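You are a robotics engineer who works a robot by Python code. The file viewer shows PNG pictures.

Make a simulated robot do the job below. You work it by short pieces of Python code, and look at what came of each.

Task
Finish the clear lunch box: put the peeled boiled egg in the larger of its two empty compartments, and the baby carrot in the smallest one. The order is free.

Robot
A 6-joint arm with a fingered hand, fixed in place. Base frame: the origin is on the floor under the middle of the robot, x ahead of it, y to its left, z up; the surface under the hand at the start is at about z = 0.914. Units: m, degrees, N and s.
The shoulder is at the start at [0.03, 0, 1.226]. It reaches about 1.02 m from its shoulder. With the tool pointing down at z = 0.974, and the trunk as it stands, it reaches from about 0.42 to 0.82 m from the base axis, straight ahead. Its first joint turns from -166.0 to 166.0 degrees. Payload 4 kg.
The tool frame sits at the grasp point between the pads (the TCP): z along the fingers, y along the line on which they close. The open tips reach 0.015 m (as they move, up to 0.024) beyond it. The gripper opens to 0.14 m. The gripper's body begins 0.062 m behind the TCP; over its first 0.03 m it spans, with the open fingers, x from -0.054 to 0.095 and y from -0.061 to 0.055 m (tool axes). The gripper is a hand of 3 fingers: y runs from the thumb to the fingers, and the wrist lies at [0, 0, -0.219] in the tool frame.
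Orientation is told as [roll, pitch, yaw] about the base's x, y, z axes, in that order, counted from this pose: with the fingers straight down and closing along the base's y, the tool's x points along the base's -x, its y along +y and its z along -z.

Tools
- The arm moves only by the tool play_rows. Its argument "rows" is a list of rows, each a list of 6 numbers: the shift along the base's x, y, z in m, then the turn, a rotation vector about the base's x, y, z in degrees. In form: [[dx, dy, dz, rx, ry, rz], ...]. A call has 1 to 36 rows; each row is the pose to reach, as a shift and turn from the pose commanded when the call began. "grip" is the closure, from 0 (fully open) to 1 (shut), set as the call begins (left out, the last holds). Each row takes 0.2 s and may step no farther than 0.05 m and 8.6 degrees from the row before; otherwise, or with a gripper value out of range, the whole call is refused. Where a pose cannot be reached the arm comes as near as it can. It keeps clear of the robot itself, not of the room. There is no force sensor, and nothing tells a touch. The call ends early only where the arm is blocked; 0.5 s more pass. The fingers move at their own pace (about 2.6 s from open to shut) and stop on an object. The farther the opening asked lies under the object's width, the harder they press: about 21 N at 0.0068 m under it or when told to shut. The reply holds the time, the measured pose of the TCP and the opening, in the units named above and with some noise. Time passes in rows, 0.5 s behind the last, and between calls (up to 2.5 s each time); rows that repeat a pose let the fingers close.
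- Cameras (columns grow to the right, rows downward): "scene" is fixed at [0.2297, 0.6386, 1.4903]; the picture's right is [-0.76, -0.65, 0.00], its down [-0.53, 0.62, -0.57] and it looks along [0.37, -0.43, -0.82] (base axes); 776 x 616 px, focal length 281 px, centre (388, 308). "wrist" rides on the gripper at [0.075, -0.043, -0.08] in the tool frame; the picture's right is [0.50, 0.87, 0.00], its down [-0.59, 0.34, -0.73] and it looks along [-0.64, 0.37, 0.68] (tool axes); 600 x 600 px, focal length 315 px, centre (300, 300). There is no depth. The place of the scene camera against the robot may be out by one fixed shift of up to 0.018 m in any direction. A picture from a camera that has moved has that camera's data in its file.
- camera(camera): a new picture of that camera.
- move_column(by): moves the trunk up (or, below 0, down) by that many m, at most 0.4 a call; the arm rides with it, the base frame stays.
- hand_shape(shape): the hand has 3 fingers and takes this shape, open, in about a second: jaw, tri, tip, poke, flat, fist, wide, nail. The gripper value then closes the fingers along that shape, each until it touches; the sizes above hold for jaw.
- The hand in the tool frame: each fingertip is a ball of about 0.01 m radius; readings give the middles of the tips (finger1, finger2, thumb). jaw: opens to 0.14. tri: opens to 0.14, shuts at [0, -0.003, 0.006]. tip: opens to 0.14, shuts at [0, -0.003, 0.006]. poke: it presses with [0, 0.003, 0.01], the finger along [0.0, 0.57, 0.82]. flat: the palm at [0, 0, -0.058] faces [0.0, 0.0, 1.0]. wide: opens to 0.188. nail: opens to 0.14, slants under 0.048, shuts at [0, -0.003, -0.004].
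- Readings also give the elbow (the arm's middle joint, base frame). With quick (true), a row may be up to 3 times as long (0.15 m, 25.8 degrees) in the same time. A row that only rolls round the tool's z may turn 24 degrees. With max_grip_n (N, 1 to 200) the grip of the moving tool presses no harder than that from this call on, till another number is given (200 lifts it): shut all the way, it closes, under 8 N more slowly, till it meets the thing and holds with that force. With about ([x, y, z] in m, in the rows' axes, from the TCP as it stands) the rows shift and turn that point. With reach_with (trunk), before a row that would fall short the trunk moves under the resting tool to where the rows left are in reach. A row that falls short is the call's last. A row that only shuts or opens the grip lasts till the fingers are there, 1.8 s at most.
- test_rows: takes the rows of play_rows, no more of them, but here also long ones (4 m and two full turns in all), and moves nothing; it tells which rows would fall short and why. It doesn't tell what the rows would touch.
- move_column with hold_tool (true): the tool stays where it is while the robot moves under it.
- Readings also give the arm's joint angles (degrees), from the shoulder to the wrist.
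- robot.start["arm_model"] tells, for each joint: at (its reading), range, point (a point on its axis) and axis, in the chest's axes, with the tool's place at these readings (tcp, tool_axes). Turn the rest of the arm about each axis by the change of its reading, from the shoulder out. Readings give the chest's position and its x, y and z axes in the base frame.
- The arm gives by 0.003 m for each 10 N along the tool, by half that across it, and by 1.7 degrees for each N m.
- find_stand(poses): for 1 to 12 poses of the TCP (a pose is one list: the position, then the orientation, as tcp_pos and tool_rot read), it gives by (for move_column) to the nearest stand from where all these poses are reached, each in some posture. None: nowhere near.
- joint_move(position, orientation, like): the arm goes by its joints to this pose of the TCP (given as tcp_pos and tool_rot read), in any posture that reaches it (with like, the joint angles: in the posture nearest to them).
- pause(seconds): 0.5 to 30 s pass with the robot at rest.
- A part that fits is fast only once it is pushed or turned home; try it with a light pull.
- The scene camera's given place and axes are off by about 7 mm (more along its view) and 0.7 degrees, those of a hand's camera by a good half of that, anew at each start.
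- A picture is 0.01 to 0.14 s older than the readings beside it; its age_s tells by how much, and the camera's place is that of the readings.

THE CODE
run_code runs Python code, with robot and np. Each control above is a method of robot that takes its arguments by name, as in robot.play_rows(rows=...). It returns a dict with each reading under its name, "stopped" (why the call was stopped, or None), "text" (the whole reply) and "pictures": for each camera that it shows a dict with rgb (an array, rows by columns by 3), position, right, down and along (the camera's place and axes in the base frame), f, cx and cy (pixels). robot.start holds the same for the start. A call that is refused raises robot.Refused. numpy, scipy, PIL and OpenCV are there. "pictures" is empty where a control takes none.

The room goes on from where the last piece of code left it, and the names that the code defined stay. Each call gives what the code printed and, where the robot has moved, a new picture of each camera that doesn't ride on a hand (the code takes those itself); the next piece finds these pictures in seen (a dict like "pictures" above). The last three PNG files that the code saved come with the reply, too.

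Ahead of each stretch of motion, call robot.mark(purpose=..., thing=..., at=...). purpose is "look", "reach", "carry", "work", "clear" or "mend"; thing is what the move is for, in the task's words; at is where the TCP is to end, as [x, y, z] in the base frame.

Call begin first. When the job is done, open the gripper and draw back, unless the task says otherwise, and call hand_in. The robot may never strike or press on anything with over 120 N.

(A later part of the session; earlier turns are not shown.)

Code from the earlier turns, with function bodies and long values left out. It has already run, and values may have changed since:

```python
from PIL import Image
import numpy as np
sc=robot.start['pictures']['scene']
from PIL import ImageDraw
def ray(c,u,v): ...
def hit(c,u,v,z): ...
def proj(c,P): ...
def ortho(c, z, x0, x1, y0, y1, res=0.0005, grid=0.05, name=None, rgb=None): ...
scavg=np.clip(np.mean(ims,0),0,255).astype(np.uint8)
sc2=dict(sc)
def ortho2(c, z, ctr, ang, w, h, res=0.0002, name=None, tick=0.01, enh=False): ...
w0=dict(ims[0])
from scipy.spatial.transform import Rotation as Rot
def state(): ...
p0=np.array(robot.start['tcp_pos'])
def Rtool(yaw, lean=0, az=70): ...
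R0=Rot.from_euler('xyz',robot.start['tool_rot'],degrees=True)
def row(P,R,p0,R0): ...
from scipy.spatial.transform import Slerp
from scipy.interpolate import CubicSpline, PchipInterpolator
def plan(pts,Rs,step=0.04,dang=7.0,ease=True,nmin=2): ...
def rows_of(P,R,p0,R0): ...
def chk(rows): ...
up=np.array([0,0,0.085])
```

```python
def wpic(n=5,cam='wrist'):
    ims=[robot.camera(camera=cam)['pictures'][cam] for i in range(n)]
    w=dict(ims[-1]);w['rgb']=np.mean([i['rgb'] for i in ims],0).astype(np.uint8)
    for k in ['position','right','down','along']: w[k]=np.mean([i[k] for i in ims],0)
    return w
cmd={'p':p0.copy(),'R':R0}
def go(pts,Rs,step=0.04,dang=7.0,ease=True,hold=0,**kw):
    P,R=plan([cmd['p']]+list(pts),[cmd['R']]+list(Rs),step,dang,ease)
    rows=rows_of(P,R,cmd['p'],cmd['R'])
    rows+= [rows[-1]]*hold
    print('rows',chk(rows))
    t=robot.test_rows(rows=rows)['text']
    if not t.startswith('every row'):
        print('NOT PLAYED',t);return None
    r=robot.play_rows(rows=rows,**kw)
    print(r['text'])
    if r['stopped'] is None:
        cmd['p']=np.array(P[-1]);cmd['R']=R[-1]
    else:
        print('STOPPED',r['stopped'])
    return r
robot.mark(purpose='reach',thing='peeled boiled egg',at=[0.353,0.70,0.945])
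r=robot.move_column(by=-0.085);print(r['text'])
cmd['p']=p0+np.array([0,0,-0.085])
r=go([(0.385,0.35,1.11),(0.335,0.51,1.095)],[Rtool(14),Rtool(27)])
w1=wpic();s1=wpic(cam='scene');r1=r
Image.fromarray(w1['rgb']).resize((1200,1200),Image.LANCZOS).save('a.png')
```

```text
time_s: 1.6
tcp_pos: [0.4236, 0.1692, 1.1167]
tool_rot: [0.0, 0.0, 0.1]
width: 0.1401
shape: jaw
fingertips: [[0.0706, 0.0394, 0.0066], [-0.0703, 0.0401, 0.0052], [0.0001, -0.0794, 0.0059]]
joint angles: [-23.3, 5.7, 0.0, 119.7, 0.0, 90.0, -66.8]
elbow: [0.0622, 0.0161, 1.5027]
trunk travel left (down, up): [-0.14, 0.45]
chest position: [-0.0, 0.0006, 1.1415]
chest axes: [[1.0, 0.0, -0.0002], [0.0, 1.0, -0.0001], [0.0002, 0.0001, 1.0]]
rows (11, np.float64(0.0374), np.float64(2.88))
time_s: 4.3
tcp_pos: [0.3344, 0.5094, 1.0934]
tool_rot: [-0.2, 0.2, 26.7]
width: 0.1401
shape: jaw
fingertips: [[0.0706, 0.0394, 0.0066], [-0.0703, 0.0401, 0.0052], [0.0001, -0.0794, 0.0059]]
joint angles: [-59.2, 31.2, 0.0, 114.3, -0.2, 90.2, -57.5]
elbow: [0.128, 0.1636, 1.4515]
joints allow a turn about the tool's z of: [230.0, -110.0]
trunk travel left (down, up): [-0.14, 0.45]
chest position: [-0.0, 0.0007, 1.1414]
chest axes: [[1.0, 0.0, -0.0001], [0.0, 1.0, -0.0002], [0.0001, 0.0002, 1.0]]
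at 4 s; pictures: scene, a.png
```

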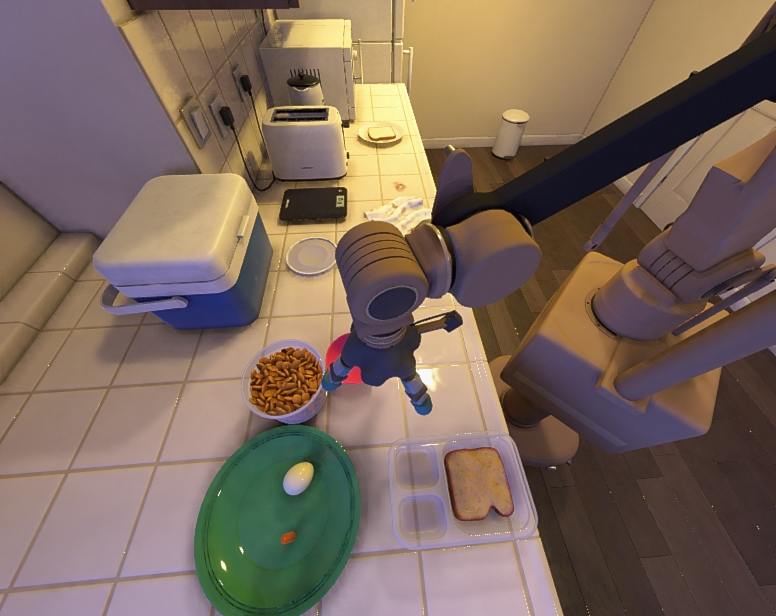

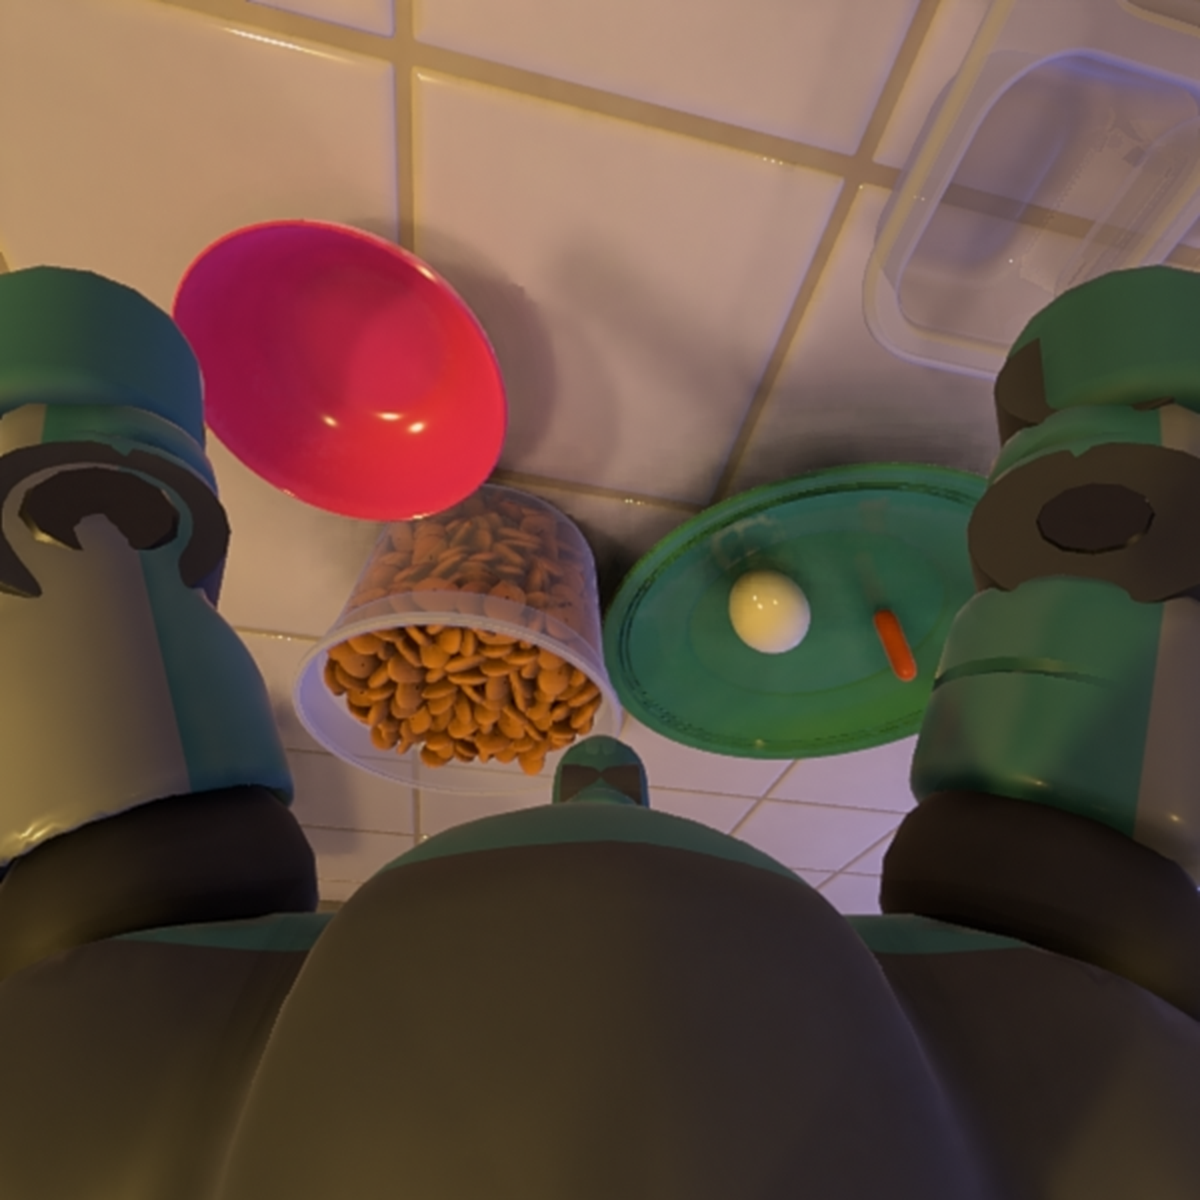

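```python
from scipy.optimize import least_squares
from scipy.ndimage import map_coordinates, gaussian_filter1d
def gframe(ang):
    a=np.radians(ang);return np.array([np.cos(a),np.sin(a),0]),np.array([-np.sin(a),np.cos(a),0])
def detect(c,u0,v0,T,ang=45,z=0.914,irange=range(0,5),jrange=range(-3,5),win=0.012,maxd=0.95):
    e1,e2=gframe(ang);img=c['rgb'].astype(np.float32);B=np.log(img[...,2]+10);H,W=B.shape
    out=[]
    offs=np.arange(-win-0.008,win+0.008,0.0003)
    for fam in (0,1):
        for k in (irange if fam==0 else jrange):
            for m in (jrange if fam==0 else irange):
                for fr in (0.2,0.4,0.6,0.8):
                    if fam==0: P=(u0+k*T)*e1+(v0+(m+fr)*T)*e2;n=e1;t=e2
                    else: P=(u0+(m+fr)*T)*e1+(v0+k*T)*e2;n=e2;t=e1
                    P=P+[0,0,z]
                    if (P-c['position'])@c['along']<0.05 or np.linalg.norm(P-c['position'])>maxd: continue
                    G=P+offs[:,None,None]*n+np.linspace(-0.008,0.008,9)[None,:,None]*t
                    uv=proj(c,G)
                    if uv.min()<2 or uv[...,0].max()>W-3 or uv[...,1].max()>H-3: continue
                    pr=map_coordinates(B,[uv[...,1]-0.5,uv[...,0]-0.5],order=1)
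                    col=map_coordinates(img[...,0],[uv[...,1]-0.5,uv[...,0]-0.5],order=1)
                    if col.min()<85: continue
                    p=pr.mean(1)
                    q=gaussian_filter1d(p,6,order=2,mode='nearest')
                    sel=np.abs(offs)<win
                    i=np.argmax(np.where(sel,q,-9))
                    l,rr=p[max(i-24,0)],p[min(i+24,len(p)-1)]
                    if min(l,rr)-p[i]<0.10 or abs(l-rr)>0.1 or pr[i].std()>0.04: continue
                    px=proj(c,P+offs[i]*n)
                    out.append((fam,k,px[0],px[1]))
    return np.array(out)
T=0.1545
u0w=(0.355+0.207)/2**.5;v0w=(0.316-0.464)/2**.5
d0=detect(w0,u0w,v0w,T);d1=detect(w1,u0w,v0w,T)
ds=detect(sc2,(0.368+0.223)/2**.5,(0.329-0.477)/2**.5,0.152)
print(len(d0),len(d1),len(ds))
def show(c,d,name,sc=2):
    I=Image.fromarray(c['rgb']);I=I.resize((I.width*sc,I.height*sc),Image.LANCZOS);D=ImageDraw.Draw(I)
    for f,k,u,v in d: D.ellipse([u*sc-3,v*sc-3,u*sc+3,v*sc+3],outline=(0,255,255) if f else (255,0,0))
    I.save(name)
show(w0,d0,'a.png');show(w1,d1,'b.png');show(sc2,ds,'c.png')
```

```text
67 24 98
at 4 s; pictures: a.png, b.png, c.png
```

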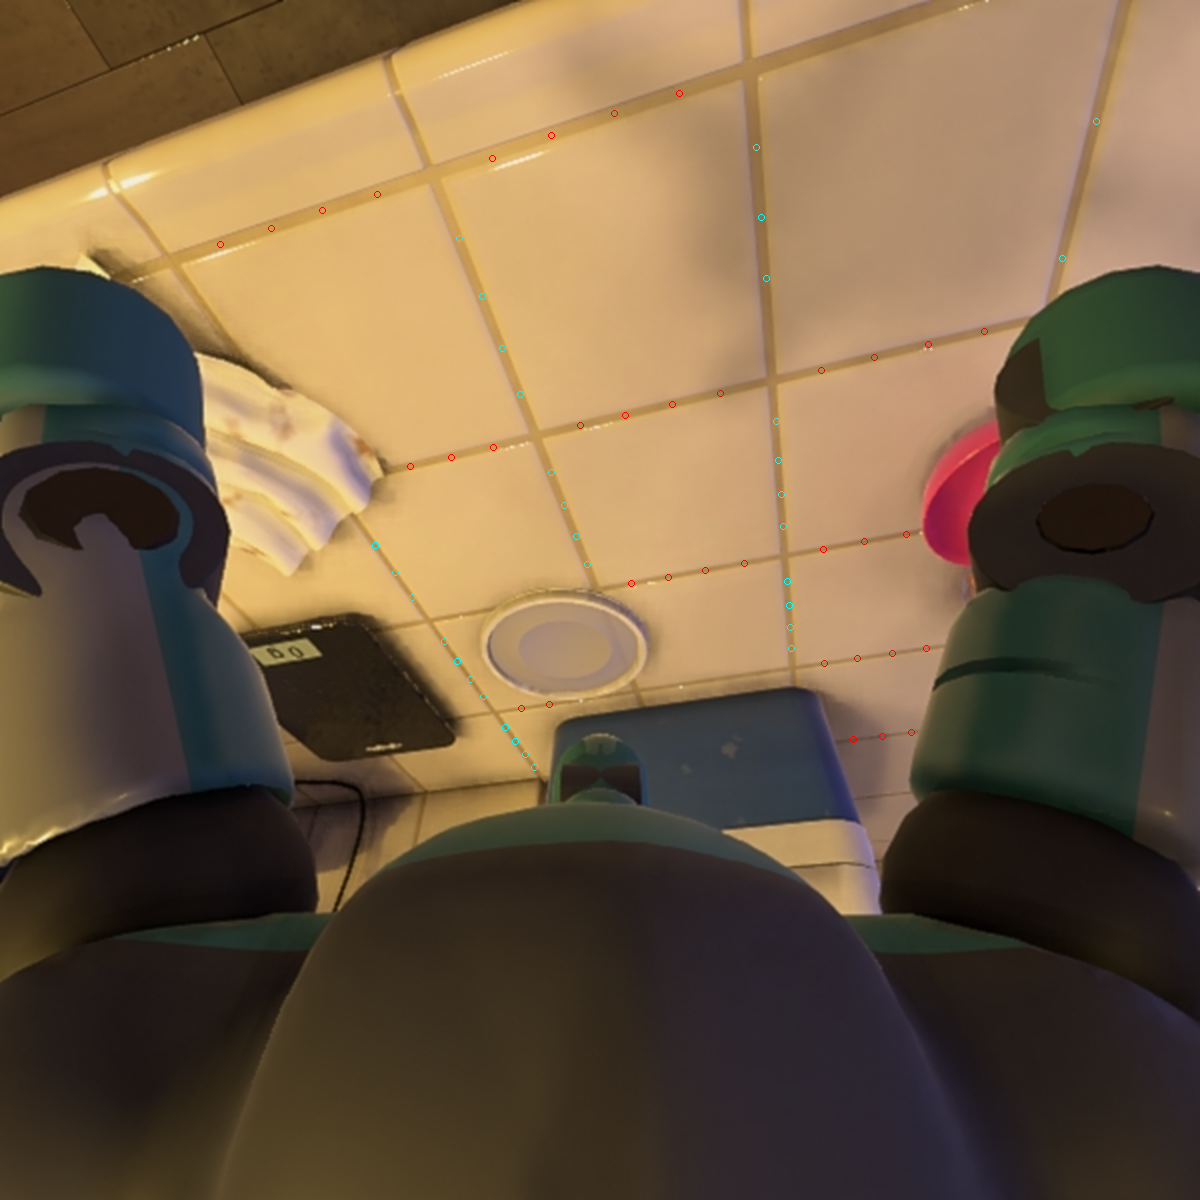

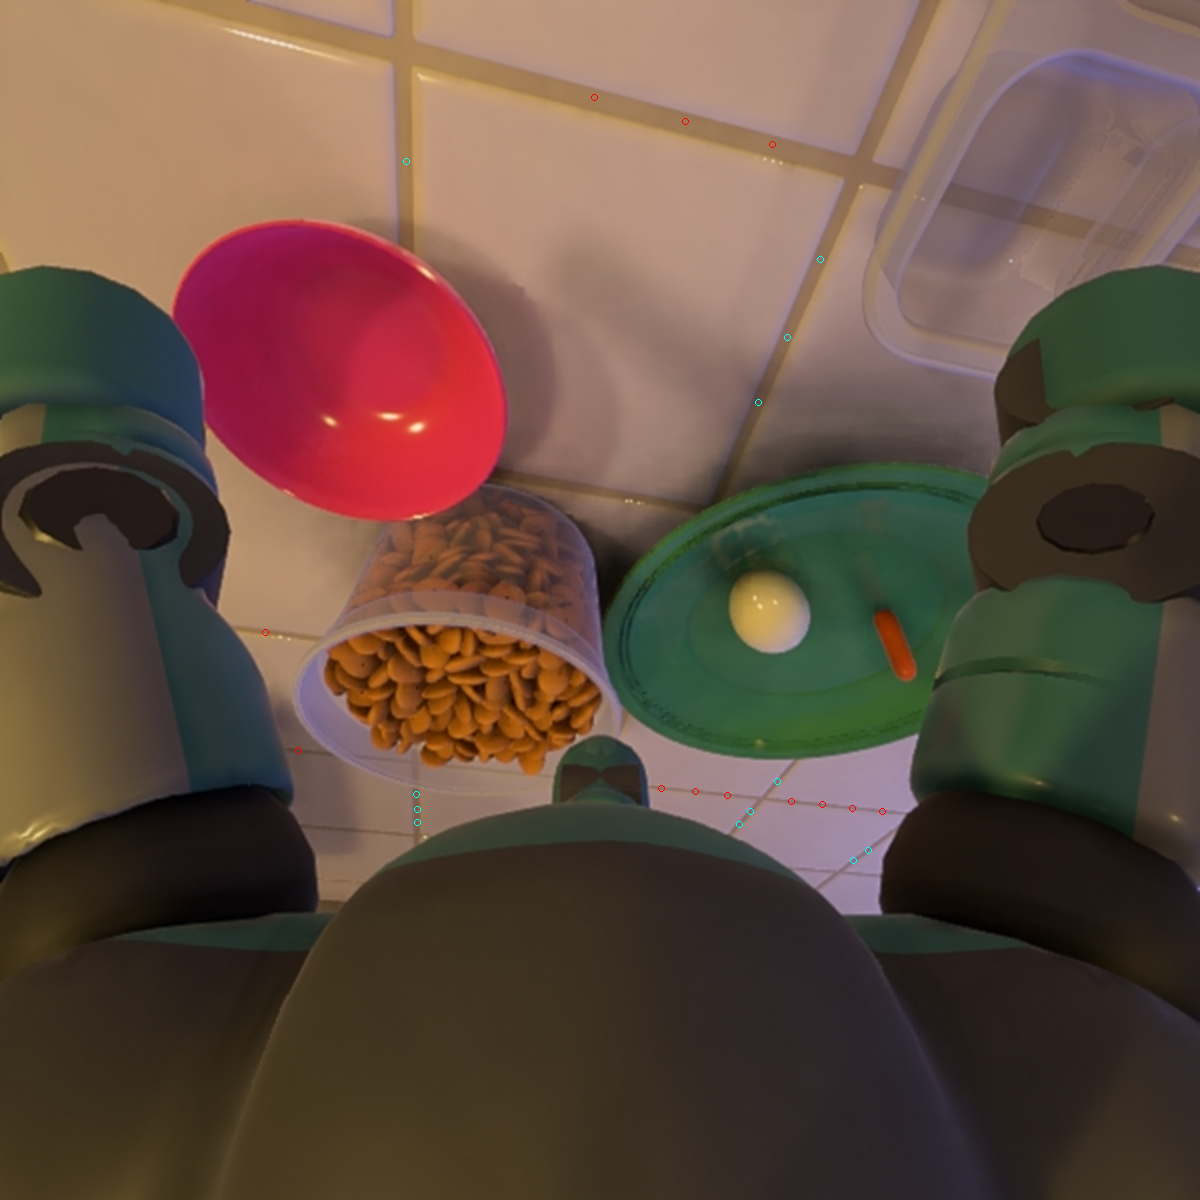

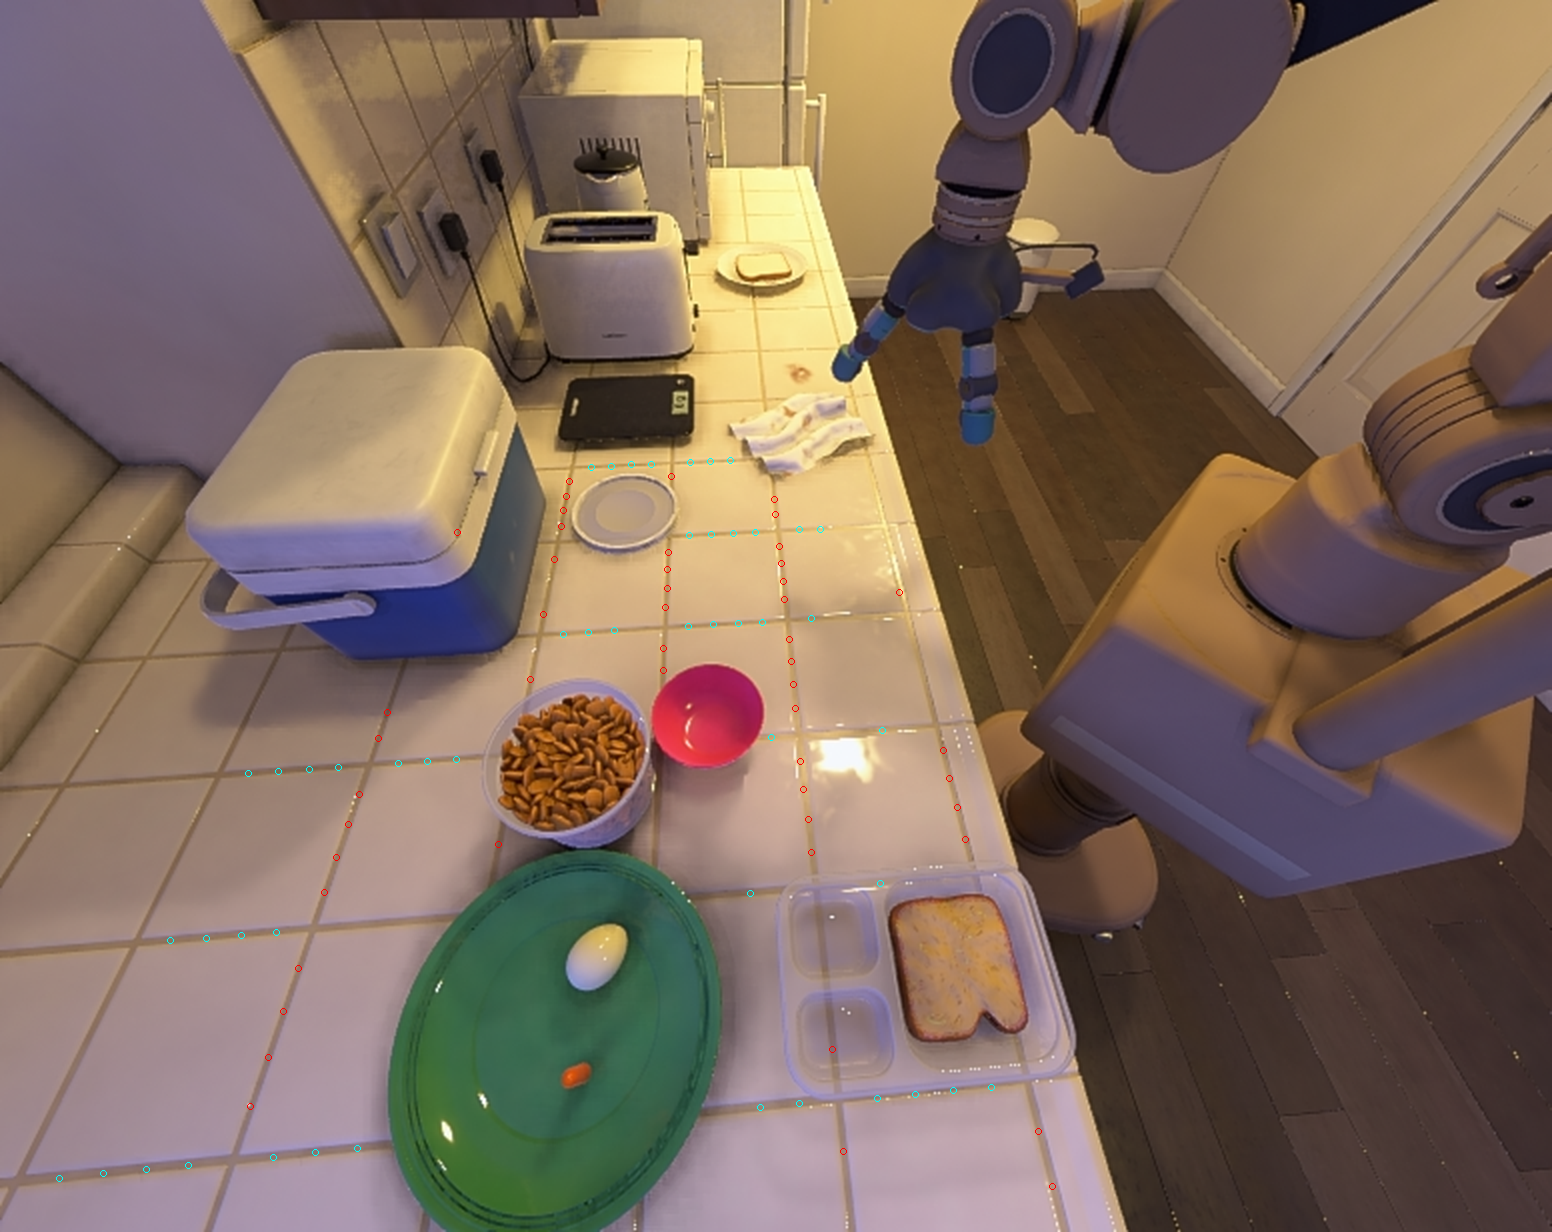

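```python
def adj(c,t,rv,local=True,dp=None):
    M=np.stack([c['right'],c['down'],c['along']],1)
    U,_,Vt=np.linalg.svd(M);M=U@Vt
    M2=M@Rot.from_rotvec(np.radians(rv)).as_matrix()
    p=c['position']+(M@t if local else t)
    if dp is not None:
        p=p+dp[:3];M2=Rot.from_rotvec(np.radians(dp[3:])).as_matrix()@M2
    o=dict(c);o.update(position=p,right=M2[:,0],down=M2[:,1],along=M2[:,2]);return o
def hits(c,uv,z):
    d=c['along']+np.outer((uv[:,0]-c['cx'])/c['f'],c['right'])+np.outer((uv[:,1]-c['cy'])/c['f'],c['down'])
    return c['position']+d*((z-c['position'][2])/d[:,2])[:,None]
def lineres(c,d,g):
    u0,v0,T,ang,z=g;e1,e2=gframe(ang)
    P=hits(c,d[:,2:],z)
    e=np.where(d[:,0]==0,P@e1-(u0+d[:,1]*T),P@e2-(v0+d[:,1]*T))
    dist=np.linalg.norm(P-c['position'],axis=1);sg=0.0004+0.4*dist**2/(c['position'][2]-z)/c['f']
    return e/sg
W=[(w0,d0),(w1,d1)]
tipobs=[]  # (world point, scene px)
def tipsworld(r):
    R=Rot.from_euler('xyz',r['tool_rot'],degrees=True).as_matrix()@np.diag([-1,1,-1])
    return np.array(r['tcp_pos'])+np.array(r['fingertips'])@R.T
def solve():
    def f(x):
        S=adj(sc2,x[0:3],x[3:6],local=False);g=x[12:17]
        res=[lineres(S,ds,g),x[0:3]/0.012,x[3:6]/0.7,x[6:9]/0.003,x[9:12]/0.4,[(g[4]-0.914)/0.002]]
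        for i,(c,d) in enumerate(W):
            dp=x[17+6*i:23+6*i]
            res+= [lineres(adj(c,x[6:9],x[9:12],dp=dp),d,g),dp[:3]/0.0006,dp[3:]/0.08]
        for P,uv in tipobs: res.append((proj(S,P)-uv)/0.8)
        return np.concatenate([np.ravel(a) for a in res])
    x0=np.r_[np.zeros(12),u0w,v0w,T,45,0.914,np.zeros(6*len(W))]
    o=least_squares(f,x0,loss='soft_l1',f_scale=1.5,x_scale=np.r_[[.01]*3,[1]*3,[.01]*3,[1]*3,.01,.01,.001,1,.01,([.001]*3+[.1]*3)*len(W)])
    x=o.x;sd=np.sqrt(np.diag(np.linalg.inv(o.jac.T@o.jac)))
    np.set_printoptions(precision=4,suppress=True,linewidth=150)
    print('scene',x[:6],sd[:6]);print('wrist',x[6:12],sd[6:12]);print('grid',x[12:17],sd[12:17]);print('poses',x[17:].reshape(-1,6));print('med',np.median(np.abs(o.fun)))
    return x
X=solve()
S=adj(sc2,X[0:3],X[3:6],local=False)
print(proj(S,tipsworld(robot.start)),proj(S,tipsworld(r1)))
def crop(c,box,k,name,marks=()):
    I=Image.fromarray(c['rgb']).crop(box);I=I.resize((I.width*k,I.height*k),Image.BICUBIC);D=ImageDraw.Draw(I)
    for u in range((box[0]+9)//10*10,box[2],10):
        D.line([((u-box[0])*k,0),((u-box[0])*k,6)],fill=(255,255,0));D.text(((u-box[0])*k+2,6),str(u),fill=(255,255,0))
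    for v in range((box[1]+9)//10*10,box[3],10):
        D.line([(0,(v-box[1])*k),(6,(v-box[1])*k)],fill=(255,255,0));D.text((8,(v-box[1])*k-4),str(v),fill=(255,255,0))
    for u,v in marks:
        a,b=(u-box[0])*k,(v-box[1])*k;D.ellipse([a-2,b-2,a+2,b+2],fill=(0,255,255))
    I.save(name)
crop(s1,(310,350,450,430),9,'a.png',proj(S,tipsworld(r1)))
crop(w1,(350,270,480,355),10,'b.png')
crop(sc2,(265,450,335,555),10,'c.png')
```

```text
scene [-0.0134 -0.0089  0.0119 -0.1501 -0.0226 -0.2444] [0.0034 0.0033 0.003  0.0965 0.1973 0.2126]
wrist [-0.0006 -0.0007  0.0012 -0.1024 -0.0865 -0.0909] [0.0026 0.0027 0.0021 0.1062 0.1993 0.1786]
grid [ 0.3987 -0.1051  0.1545 45.0207  0.9143] [0.0026 0.0025 0.0007 0.2389 0.0018]
poses [[-0.      0.      0.      0.0328 -0.025   0.0056]
 [ 0.0001  0.     -0.0001 -0.0408  0.0013 -0.0058]]
med 0.21147613178112276
[[487.6114 215.5201]
 [421.8647 184.3439]
 [485.9948 171.998 ]] [[420.7471 407.4682]
 [328.5815 384.4182]
 [392.5664 327.9803]]
at 4 s; pictures: a.png, b.png, c.png
```

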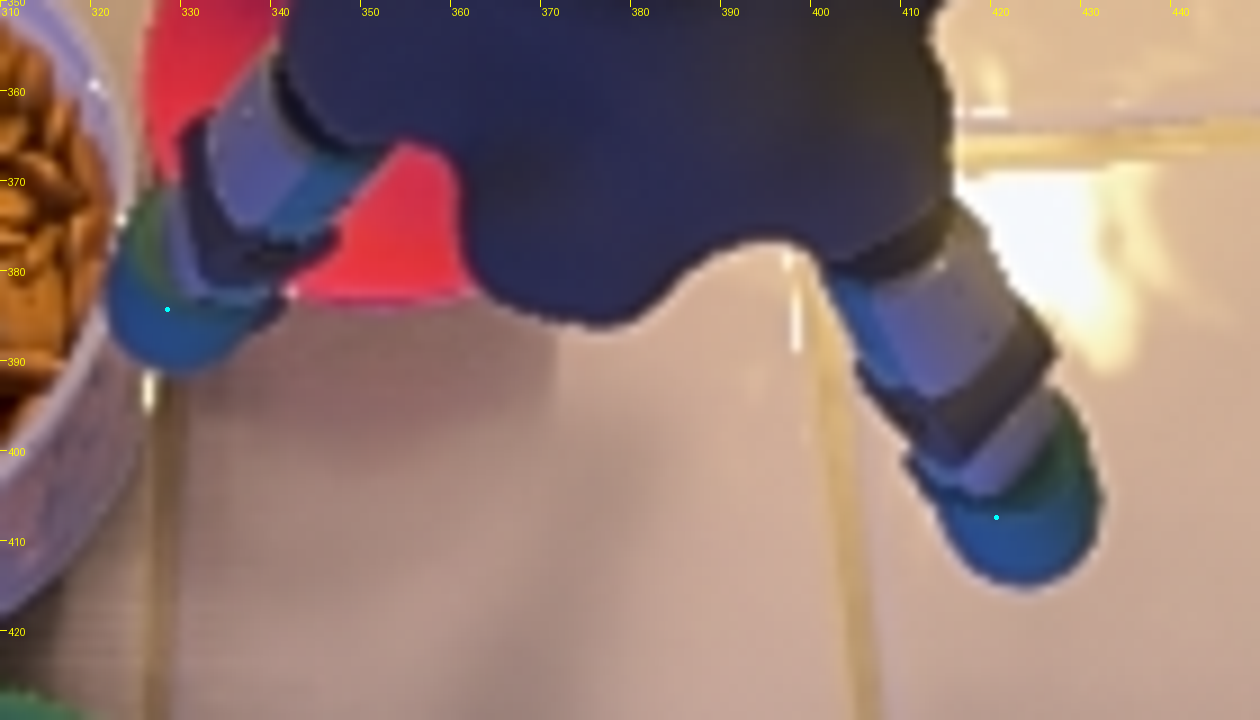

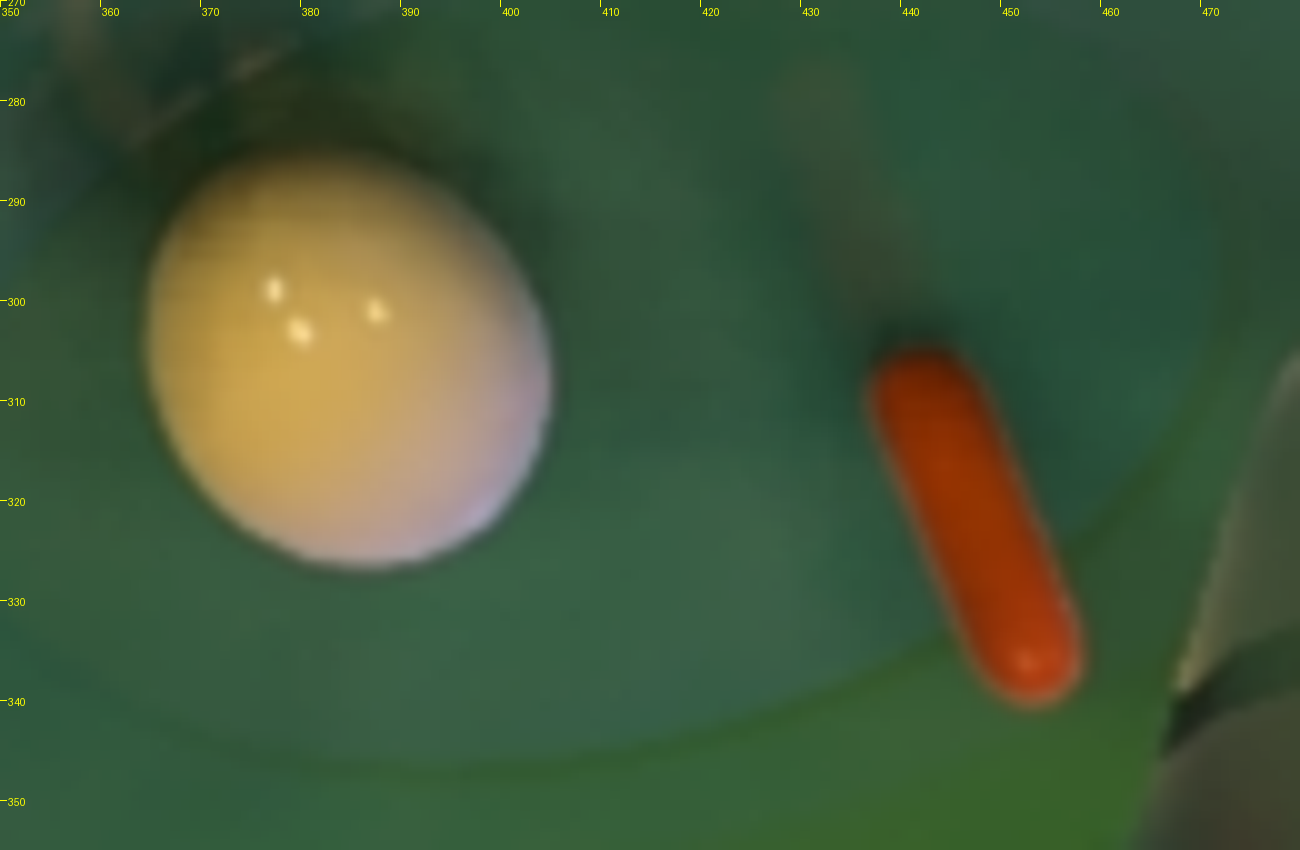

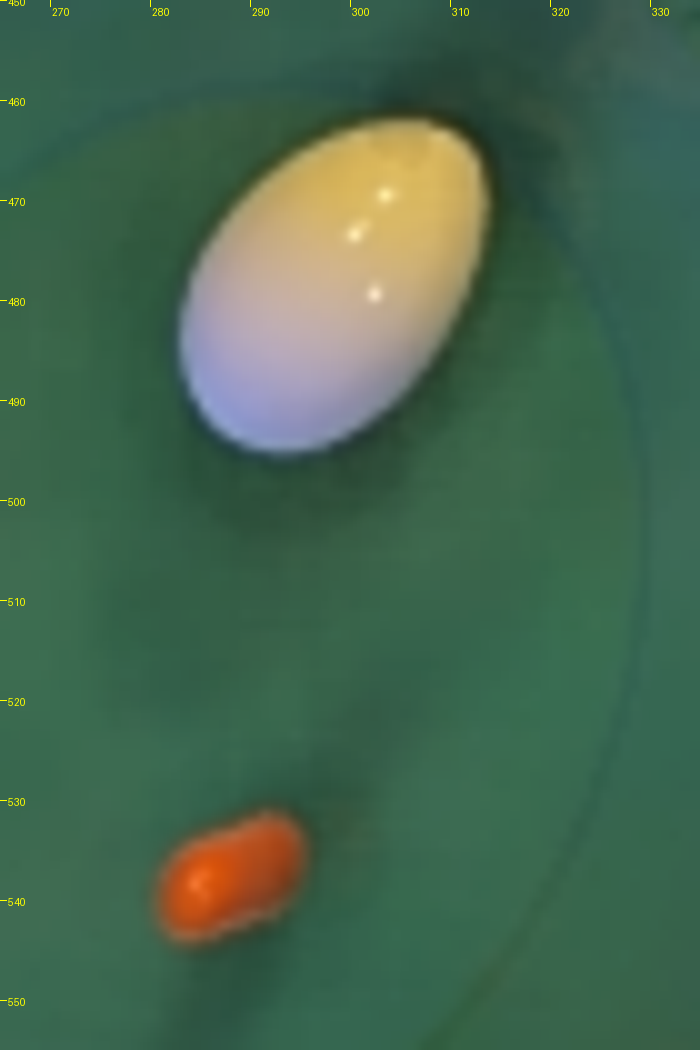

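```python
t0=tipsworld(robot.start);t1=tipsworld(r1)
tipobs=[(t0[0],np.array((488.5,214.5))),(t0[1],np.array((422.8,184.3))),(t1[0],np.array((423.0,406.6))),(t1[1],np.array((329.8,383.3)))]
X=solve()
S=adj(sc2,X[0:3],X[3:6],local=False)
def WC(i): return adj(W[i][0],X[6:9],X[9:12],dp=X[17+6*i:23+6*i])
def tri(obs):
    A=np.zeros((3,3));b=np.zeros(3)
    for c,uv in obs:
        d=ray(c,*uv);M=np.eye(3)-np.outer(d,d);A+=M;b+=M@c['position']
    P=np.linalg.solve(A,b)
    return P,[np.round(proj(c,P)-uv,1) for c,uv in obs]
W1=WC(1)
print('egg',tri([(S,(298.2,478.8)),(W1,(384.8,305.8))]))
print('carrot low',tri([(S,(291,536)),(W1,(442.3,310))]))
print('carrot top',tri([(S,(285,539.5)),(W1,(453,335.5))]))
for z,n in [(0.955,'a.png')]:
    A=ortho2(S,z,(0.20,0.555),45,0.14,0.13,name=None,enh=True)
    Bm=ortho2(W1,z,(0.20,0.555),45,0.14,0.13,name=None,enh=True)
    I=Image.new('RGB',(A.width*2,A.height));I.paste(A,(0,0));I.paste(Bm,(A.width,0));I.save(n)
ortho(S,0.943,0.25,0.42,0.62,0.82,res=0.0002,grid=0.01,name='b.png')
```

```text
scene [-0.0128 -0.0065  0.0117 -0.1272 -0.0342 -0.2453] [0.0015 0.0012 0.0014 0.0936 0.1646 0.1325]
wrist [-0.0001  0.0002  0.0028 -0.101  -0.0719 -0.0969] [0.0014 0.0014 0.0011 0.1053 0.1397 0.1284]
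grid [ 0.4005 -0.1048  0.1547 45.0351  0.9135] [0.0009 0.0017 0.0004 0.1412 0.0015]
poses [[-0.0002  0.0001  0.0001  0.0405 -0.0161  0.0106]
 [ 0.0003  0.0001 -0.0001 -0.0433 -0.0091 -0.0101]]
med 0.2103445794394531
egg (array([0.3543, 0.7061, 0.9412]), [array([-0.1, -0.2]), array([ 0.3, -0.2])])
carrot low (array([0.3045, 0.765 , 0.9279]), [array([-0.1, -0.1]), array([ 0.1, -0.1])])
carrot top (array([0.3031, 0.7648, 0.9651]), [array([-0.5, -0.5]), array([ 0.9, -0.4])])
at 4 s; pictures: a.png, b.png
```

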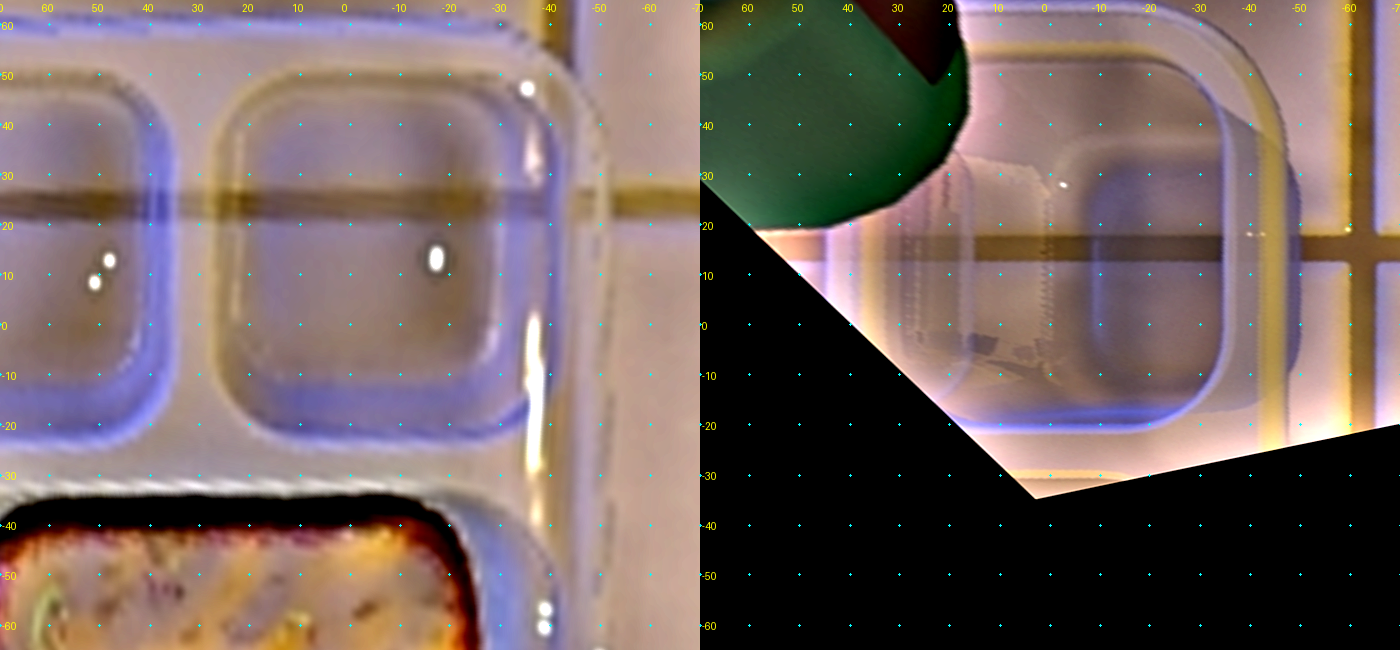

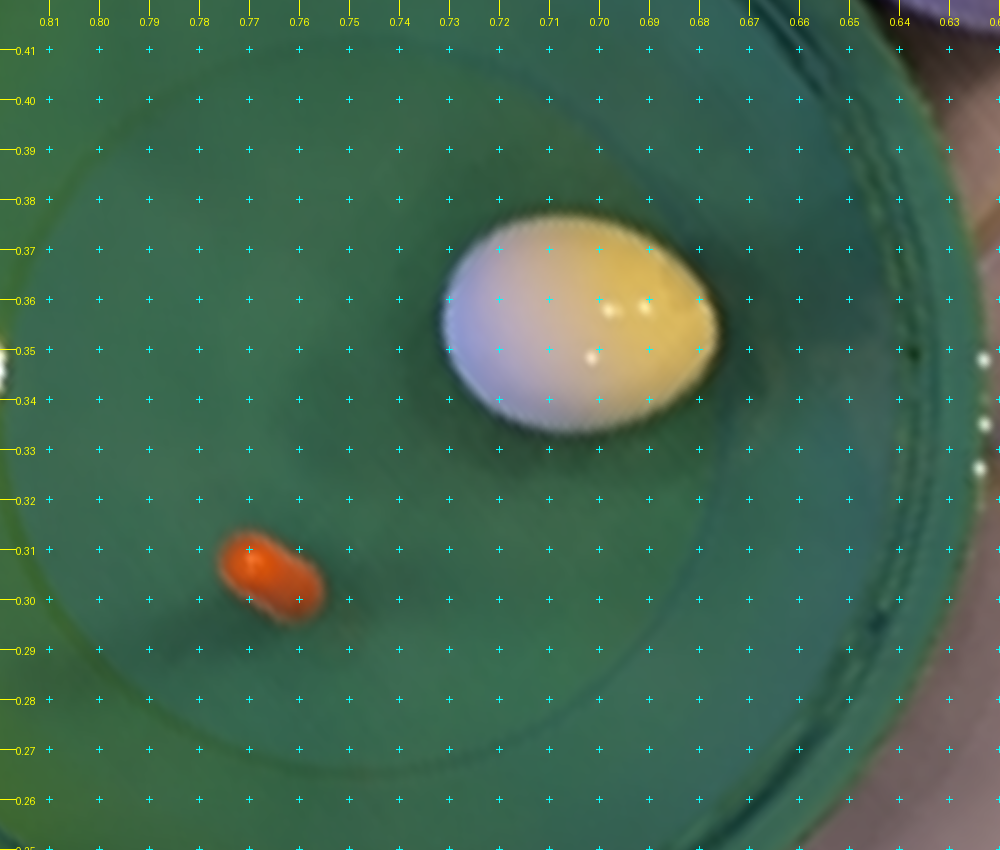

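```python
robot.mark(purpose='reach',thing='peeled boiled egg',at=[0.355,0.704,0.949])
r=go([(0.345,0.63,1.075),(0.355,0.703,1.01)],[Rtool(27),Rtool(27)],step=0.035,grip=0.48)
w2=wpic();s2=wpic(cam='scene');r2=r
Image.fromarray(w2['rgb']).resize((1200,1200),Image.LANCZOS).save('a.png')
crop(s2,(230,380,430,580),5,'b.png',proj(S,tipsworld(r2)))
```

```text
rows (9, np.float64(0.0315), np.float64(0.0))
time_s: 6.7
tcp_pos: [0.3566, 0.7038, 1.0083]
tool_rot: [-0.2, 0.2, 26.7]
width: 0.0713
shape: jaw
fingertips: [[0.0395, 0.0235, 0.0062], [-0.0403, 0.0229, 0.006], [0.0001, -0.0458, 0.0063]]
joint angles: [-65.1, 70.0, 0.0, 96.3, -0.1, 90.1, -51.6]
elbow: [0.1739, 0.3099, 1.2674]
joints allow a turn about the tool's z of: [220.0, -120.0]
trunk travel left (down, up): [-0.14, 0.45]
chest position: [-0.0, 0.001, 1.1415]
chest axes: [[1.0, 0.0, -0.0002], [0.0, 1.0, -0.0005], [0.0002, 0.0005, 1.0]]
at 7 s; pictures: scene, a.png, b.png
```

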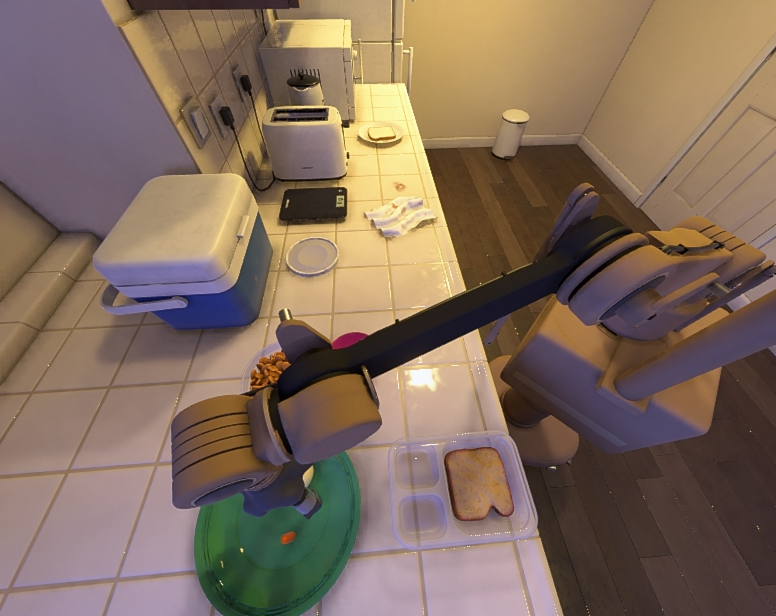

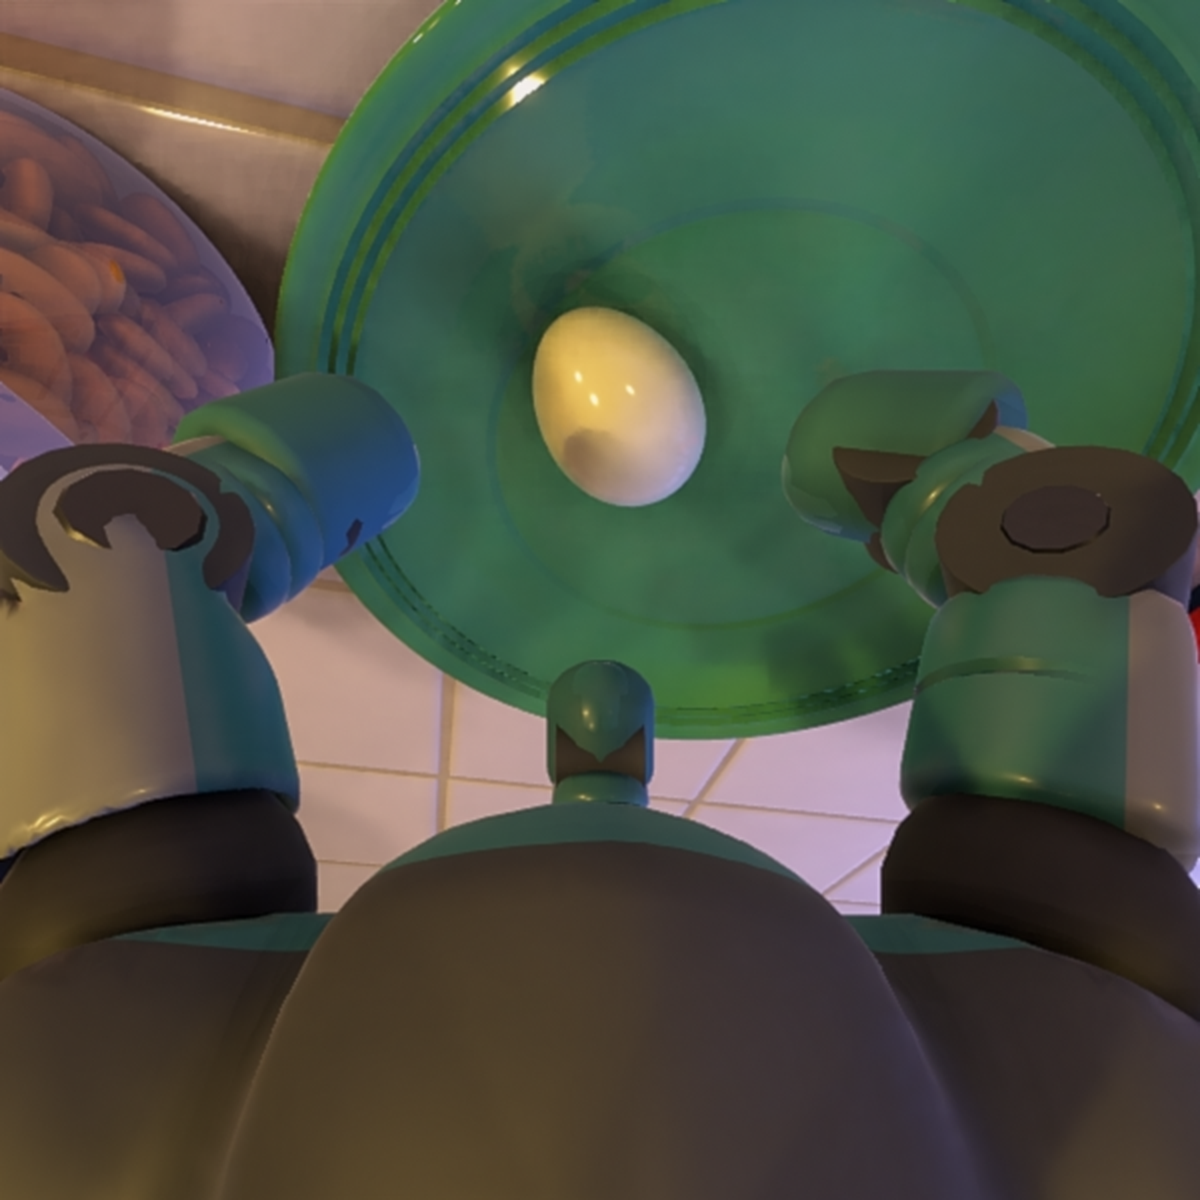

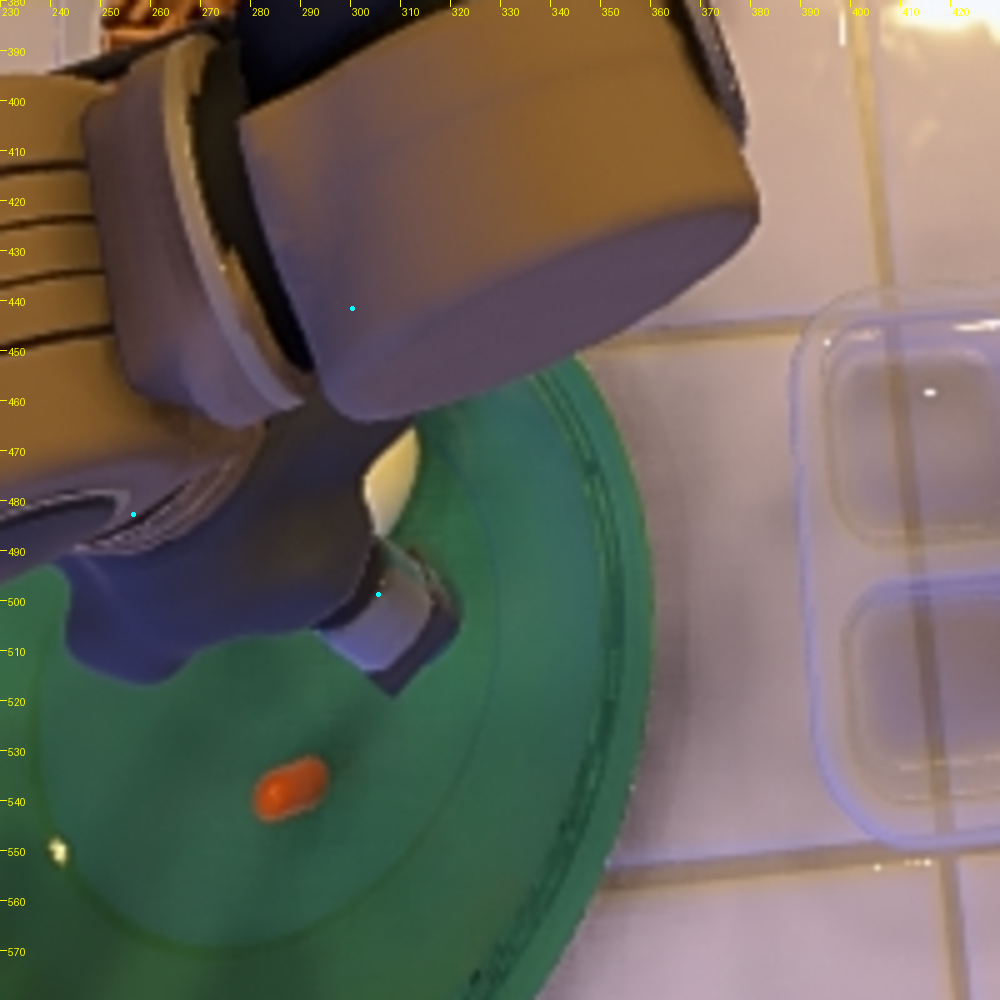

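```python
d2=detect(w2,X[12],X[13],X[14],ang=X[15],irange=range(0,6),jrange=range(-3,6));print(len(d2))
W.append((w2,d2));X=solve();S=adj(sc2,X[0:3],X[3:6],local=False);W1=WC(1);W2=WC(2)
def outline(c,ctr,rmax,score,n=72):
    img=c['rgb'].astype(np.float32);F=score(img);pts=[]
    for a in np.linspace(0,2*np.pi,n,endpoint=False):
        rr=np.arange(3,rmax,0.1);u=ctr[0]+rr*np.cos(a);v=ctr[1]+rr*np.sin(a)
        p=map_coordinates(F,[v-0.5,u-0.5],order=1);g=gaussian_filter1d(p,7,order=1,mode='nearest')
        i=np.argmin(g);pts.append((u[i],v[i]))
    return np.array(pts)
red=lambda im:im[...,0]
oS=outline(S,(298.2,478.8),24,red);o1=outline(W1,(384.8,305.8),27,red);o2=outline(W2,(309.5,203),62,red)
def eggpts(q,nt=60,nph=48):
    c=q[:3];az,el,L,b,k=q[3:8]
    a=np.array([np.cos(np.radians(az))*np.cos(np.radians(el)),np.sin(np.radians(az))*np.cos(np.radians(el)),np.sin(np.radians(el))])
    e1=np.cross(a,[0,0,1]);e1/=np.linalg.norm(e1);e2=np.cross(a,e1)
    t=np.linspace(0,np.pi,nt)[:,None,None];ph=np.linspace(0,2*np.pi,nph,endpoint=False)[None,:,None]
    return (c+a*L*np.cos(t)+b*np.sin(t)*(1+k*np.cos(t))*(e1*np.cos(ph)+e2*np.sin(ph))).reshape(-1,3)
def silres(c,o,P):
    uv=proj(c,P);tg=np.roll(o,-2,0)-np.roll(o,2,0);n=np.stack([tg[:,1],-tg[:,0]],1);n/=np.linalg.norm(n,axis=1)[:,None]
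    return (uv@n.T).max(0)-(o*n).sum(1)
def f(q):
    P=eggpts(q);return np.r_[silres(S,oS,P),silres(W1,o1,P),silres(W2,o2,P)]
o=least_squares(f,[0.355,0.704,0.941,87,0,0.027,0.021,0.1],loss='soft_l1',f_scale=0.5,x_scale=[.001]*3+[1,1,.001,.001,.01],diff_step=None)
E=o.x;print(E,np.abs(o.fun).reshape(3,-1).mean(1))
crop(W2,(240,130,380,280),7,'a.png',o2)
EP=eggpts(E,120,96);print('z range',EP[:,2].min(),EP[:,2].max())
def contact(ctr,az,z,rb=0.0105):
    d=np.array([np.cos(np.radians(az)),np.sin(np.radians(az)),0]);lo,hi=0.02,0.06
    for i in range(25):
        m=(lo+hi)/2;p=np.array([ctr[0],ctr[1],z])+m*d;D=np.linalg.norm(EP-p,axis=1)
        if D.min()<rb: lo=m
        else: hi=m
    n=p-EP[D.argmin()];n/=np.linalg.norm(n)
    return m,np.degrees(np.arctan2(n[1],n[0])),np.degrees(np.arcsin(n[2]))
for yaw in [27,40,57]:
    azs=[yaw-90,yaw+30,yaw+150]
    oo=least_squares(lambda c:np.diff([contact(c,a,E[2]+0.002)[0] for a in azs])*1000,E[:2],diff_step=1e-3)
    print(yaw,oo.x,[np.round(contact(oo.x,a,E[2]+0.002),4) for a in azs])
```

```text
14
scene [-0.0133 -0.0064  0.0123 -0.1313 -0.0728 -0.2498] [0.0014 0.0012 0.0014 0.0935 0.1591 0.1257]
wrist [-0.0007  0.      0.0025 -0.1133 -0.0911 -0.1274] [0.0013 0.0014 0.0011 0.1005 0.1334 0.1166]
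grid [ 0.4003 -0.1055  0.1551 45.0544  0.9127] [0.0009 0.0015 0.0004 0.129  0.0015]
poses [[-0.0001  0.0001  0.0001  0.0516 -0.0194  0.0113]
 [ 0.      0.0004 -0.0002 -0.0301  0.0184  0.0055]
 [ 0.0001 -0.0004 -0.     -0.0217 -0.0308 -0.0162]]
med 0.2278941826760491
[ 0.3555  0.7065  0.9413 85.3387 -7.1935  0.0272  0.0204  0.1306] [0.869  2.2334 0.2703]
z range 0.9201816179726358 0.9615469657836614
27 [0.3582 0.7078] [array([  0.0335, -43.0095,   1.1036]), array([ 0.0335, 48.0861,  3.7521]), array([  0.0335, 179.1637,   4.3962])]
40 [0.3575 0.71  ] [array([  0.0331, -31.7   ,   0.5055]), array([ 0.0331, 66.6087,  5.8787]), array([   0.0331, -175.4473,    1.6455])]
57 [0.3556 0.7111] [array([  0.0329, -21.0067,   5.3618]), array([ 0.0329, 87.1833,  6.7416]), array([   0.0329, -166.6018,    4.4296])]
at 7 s; pictures: a.png
```

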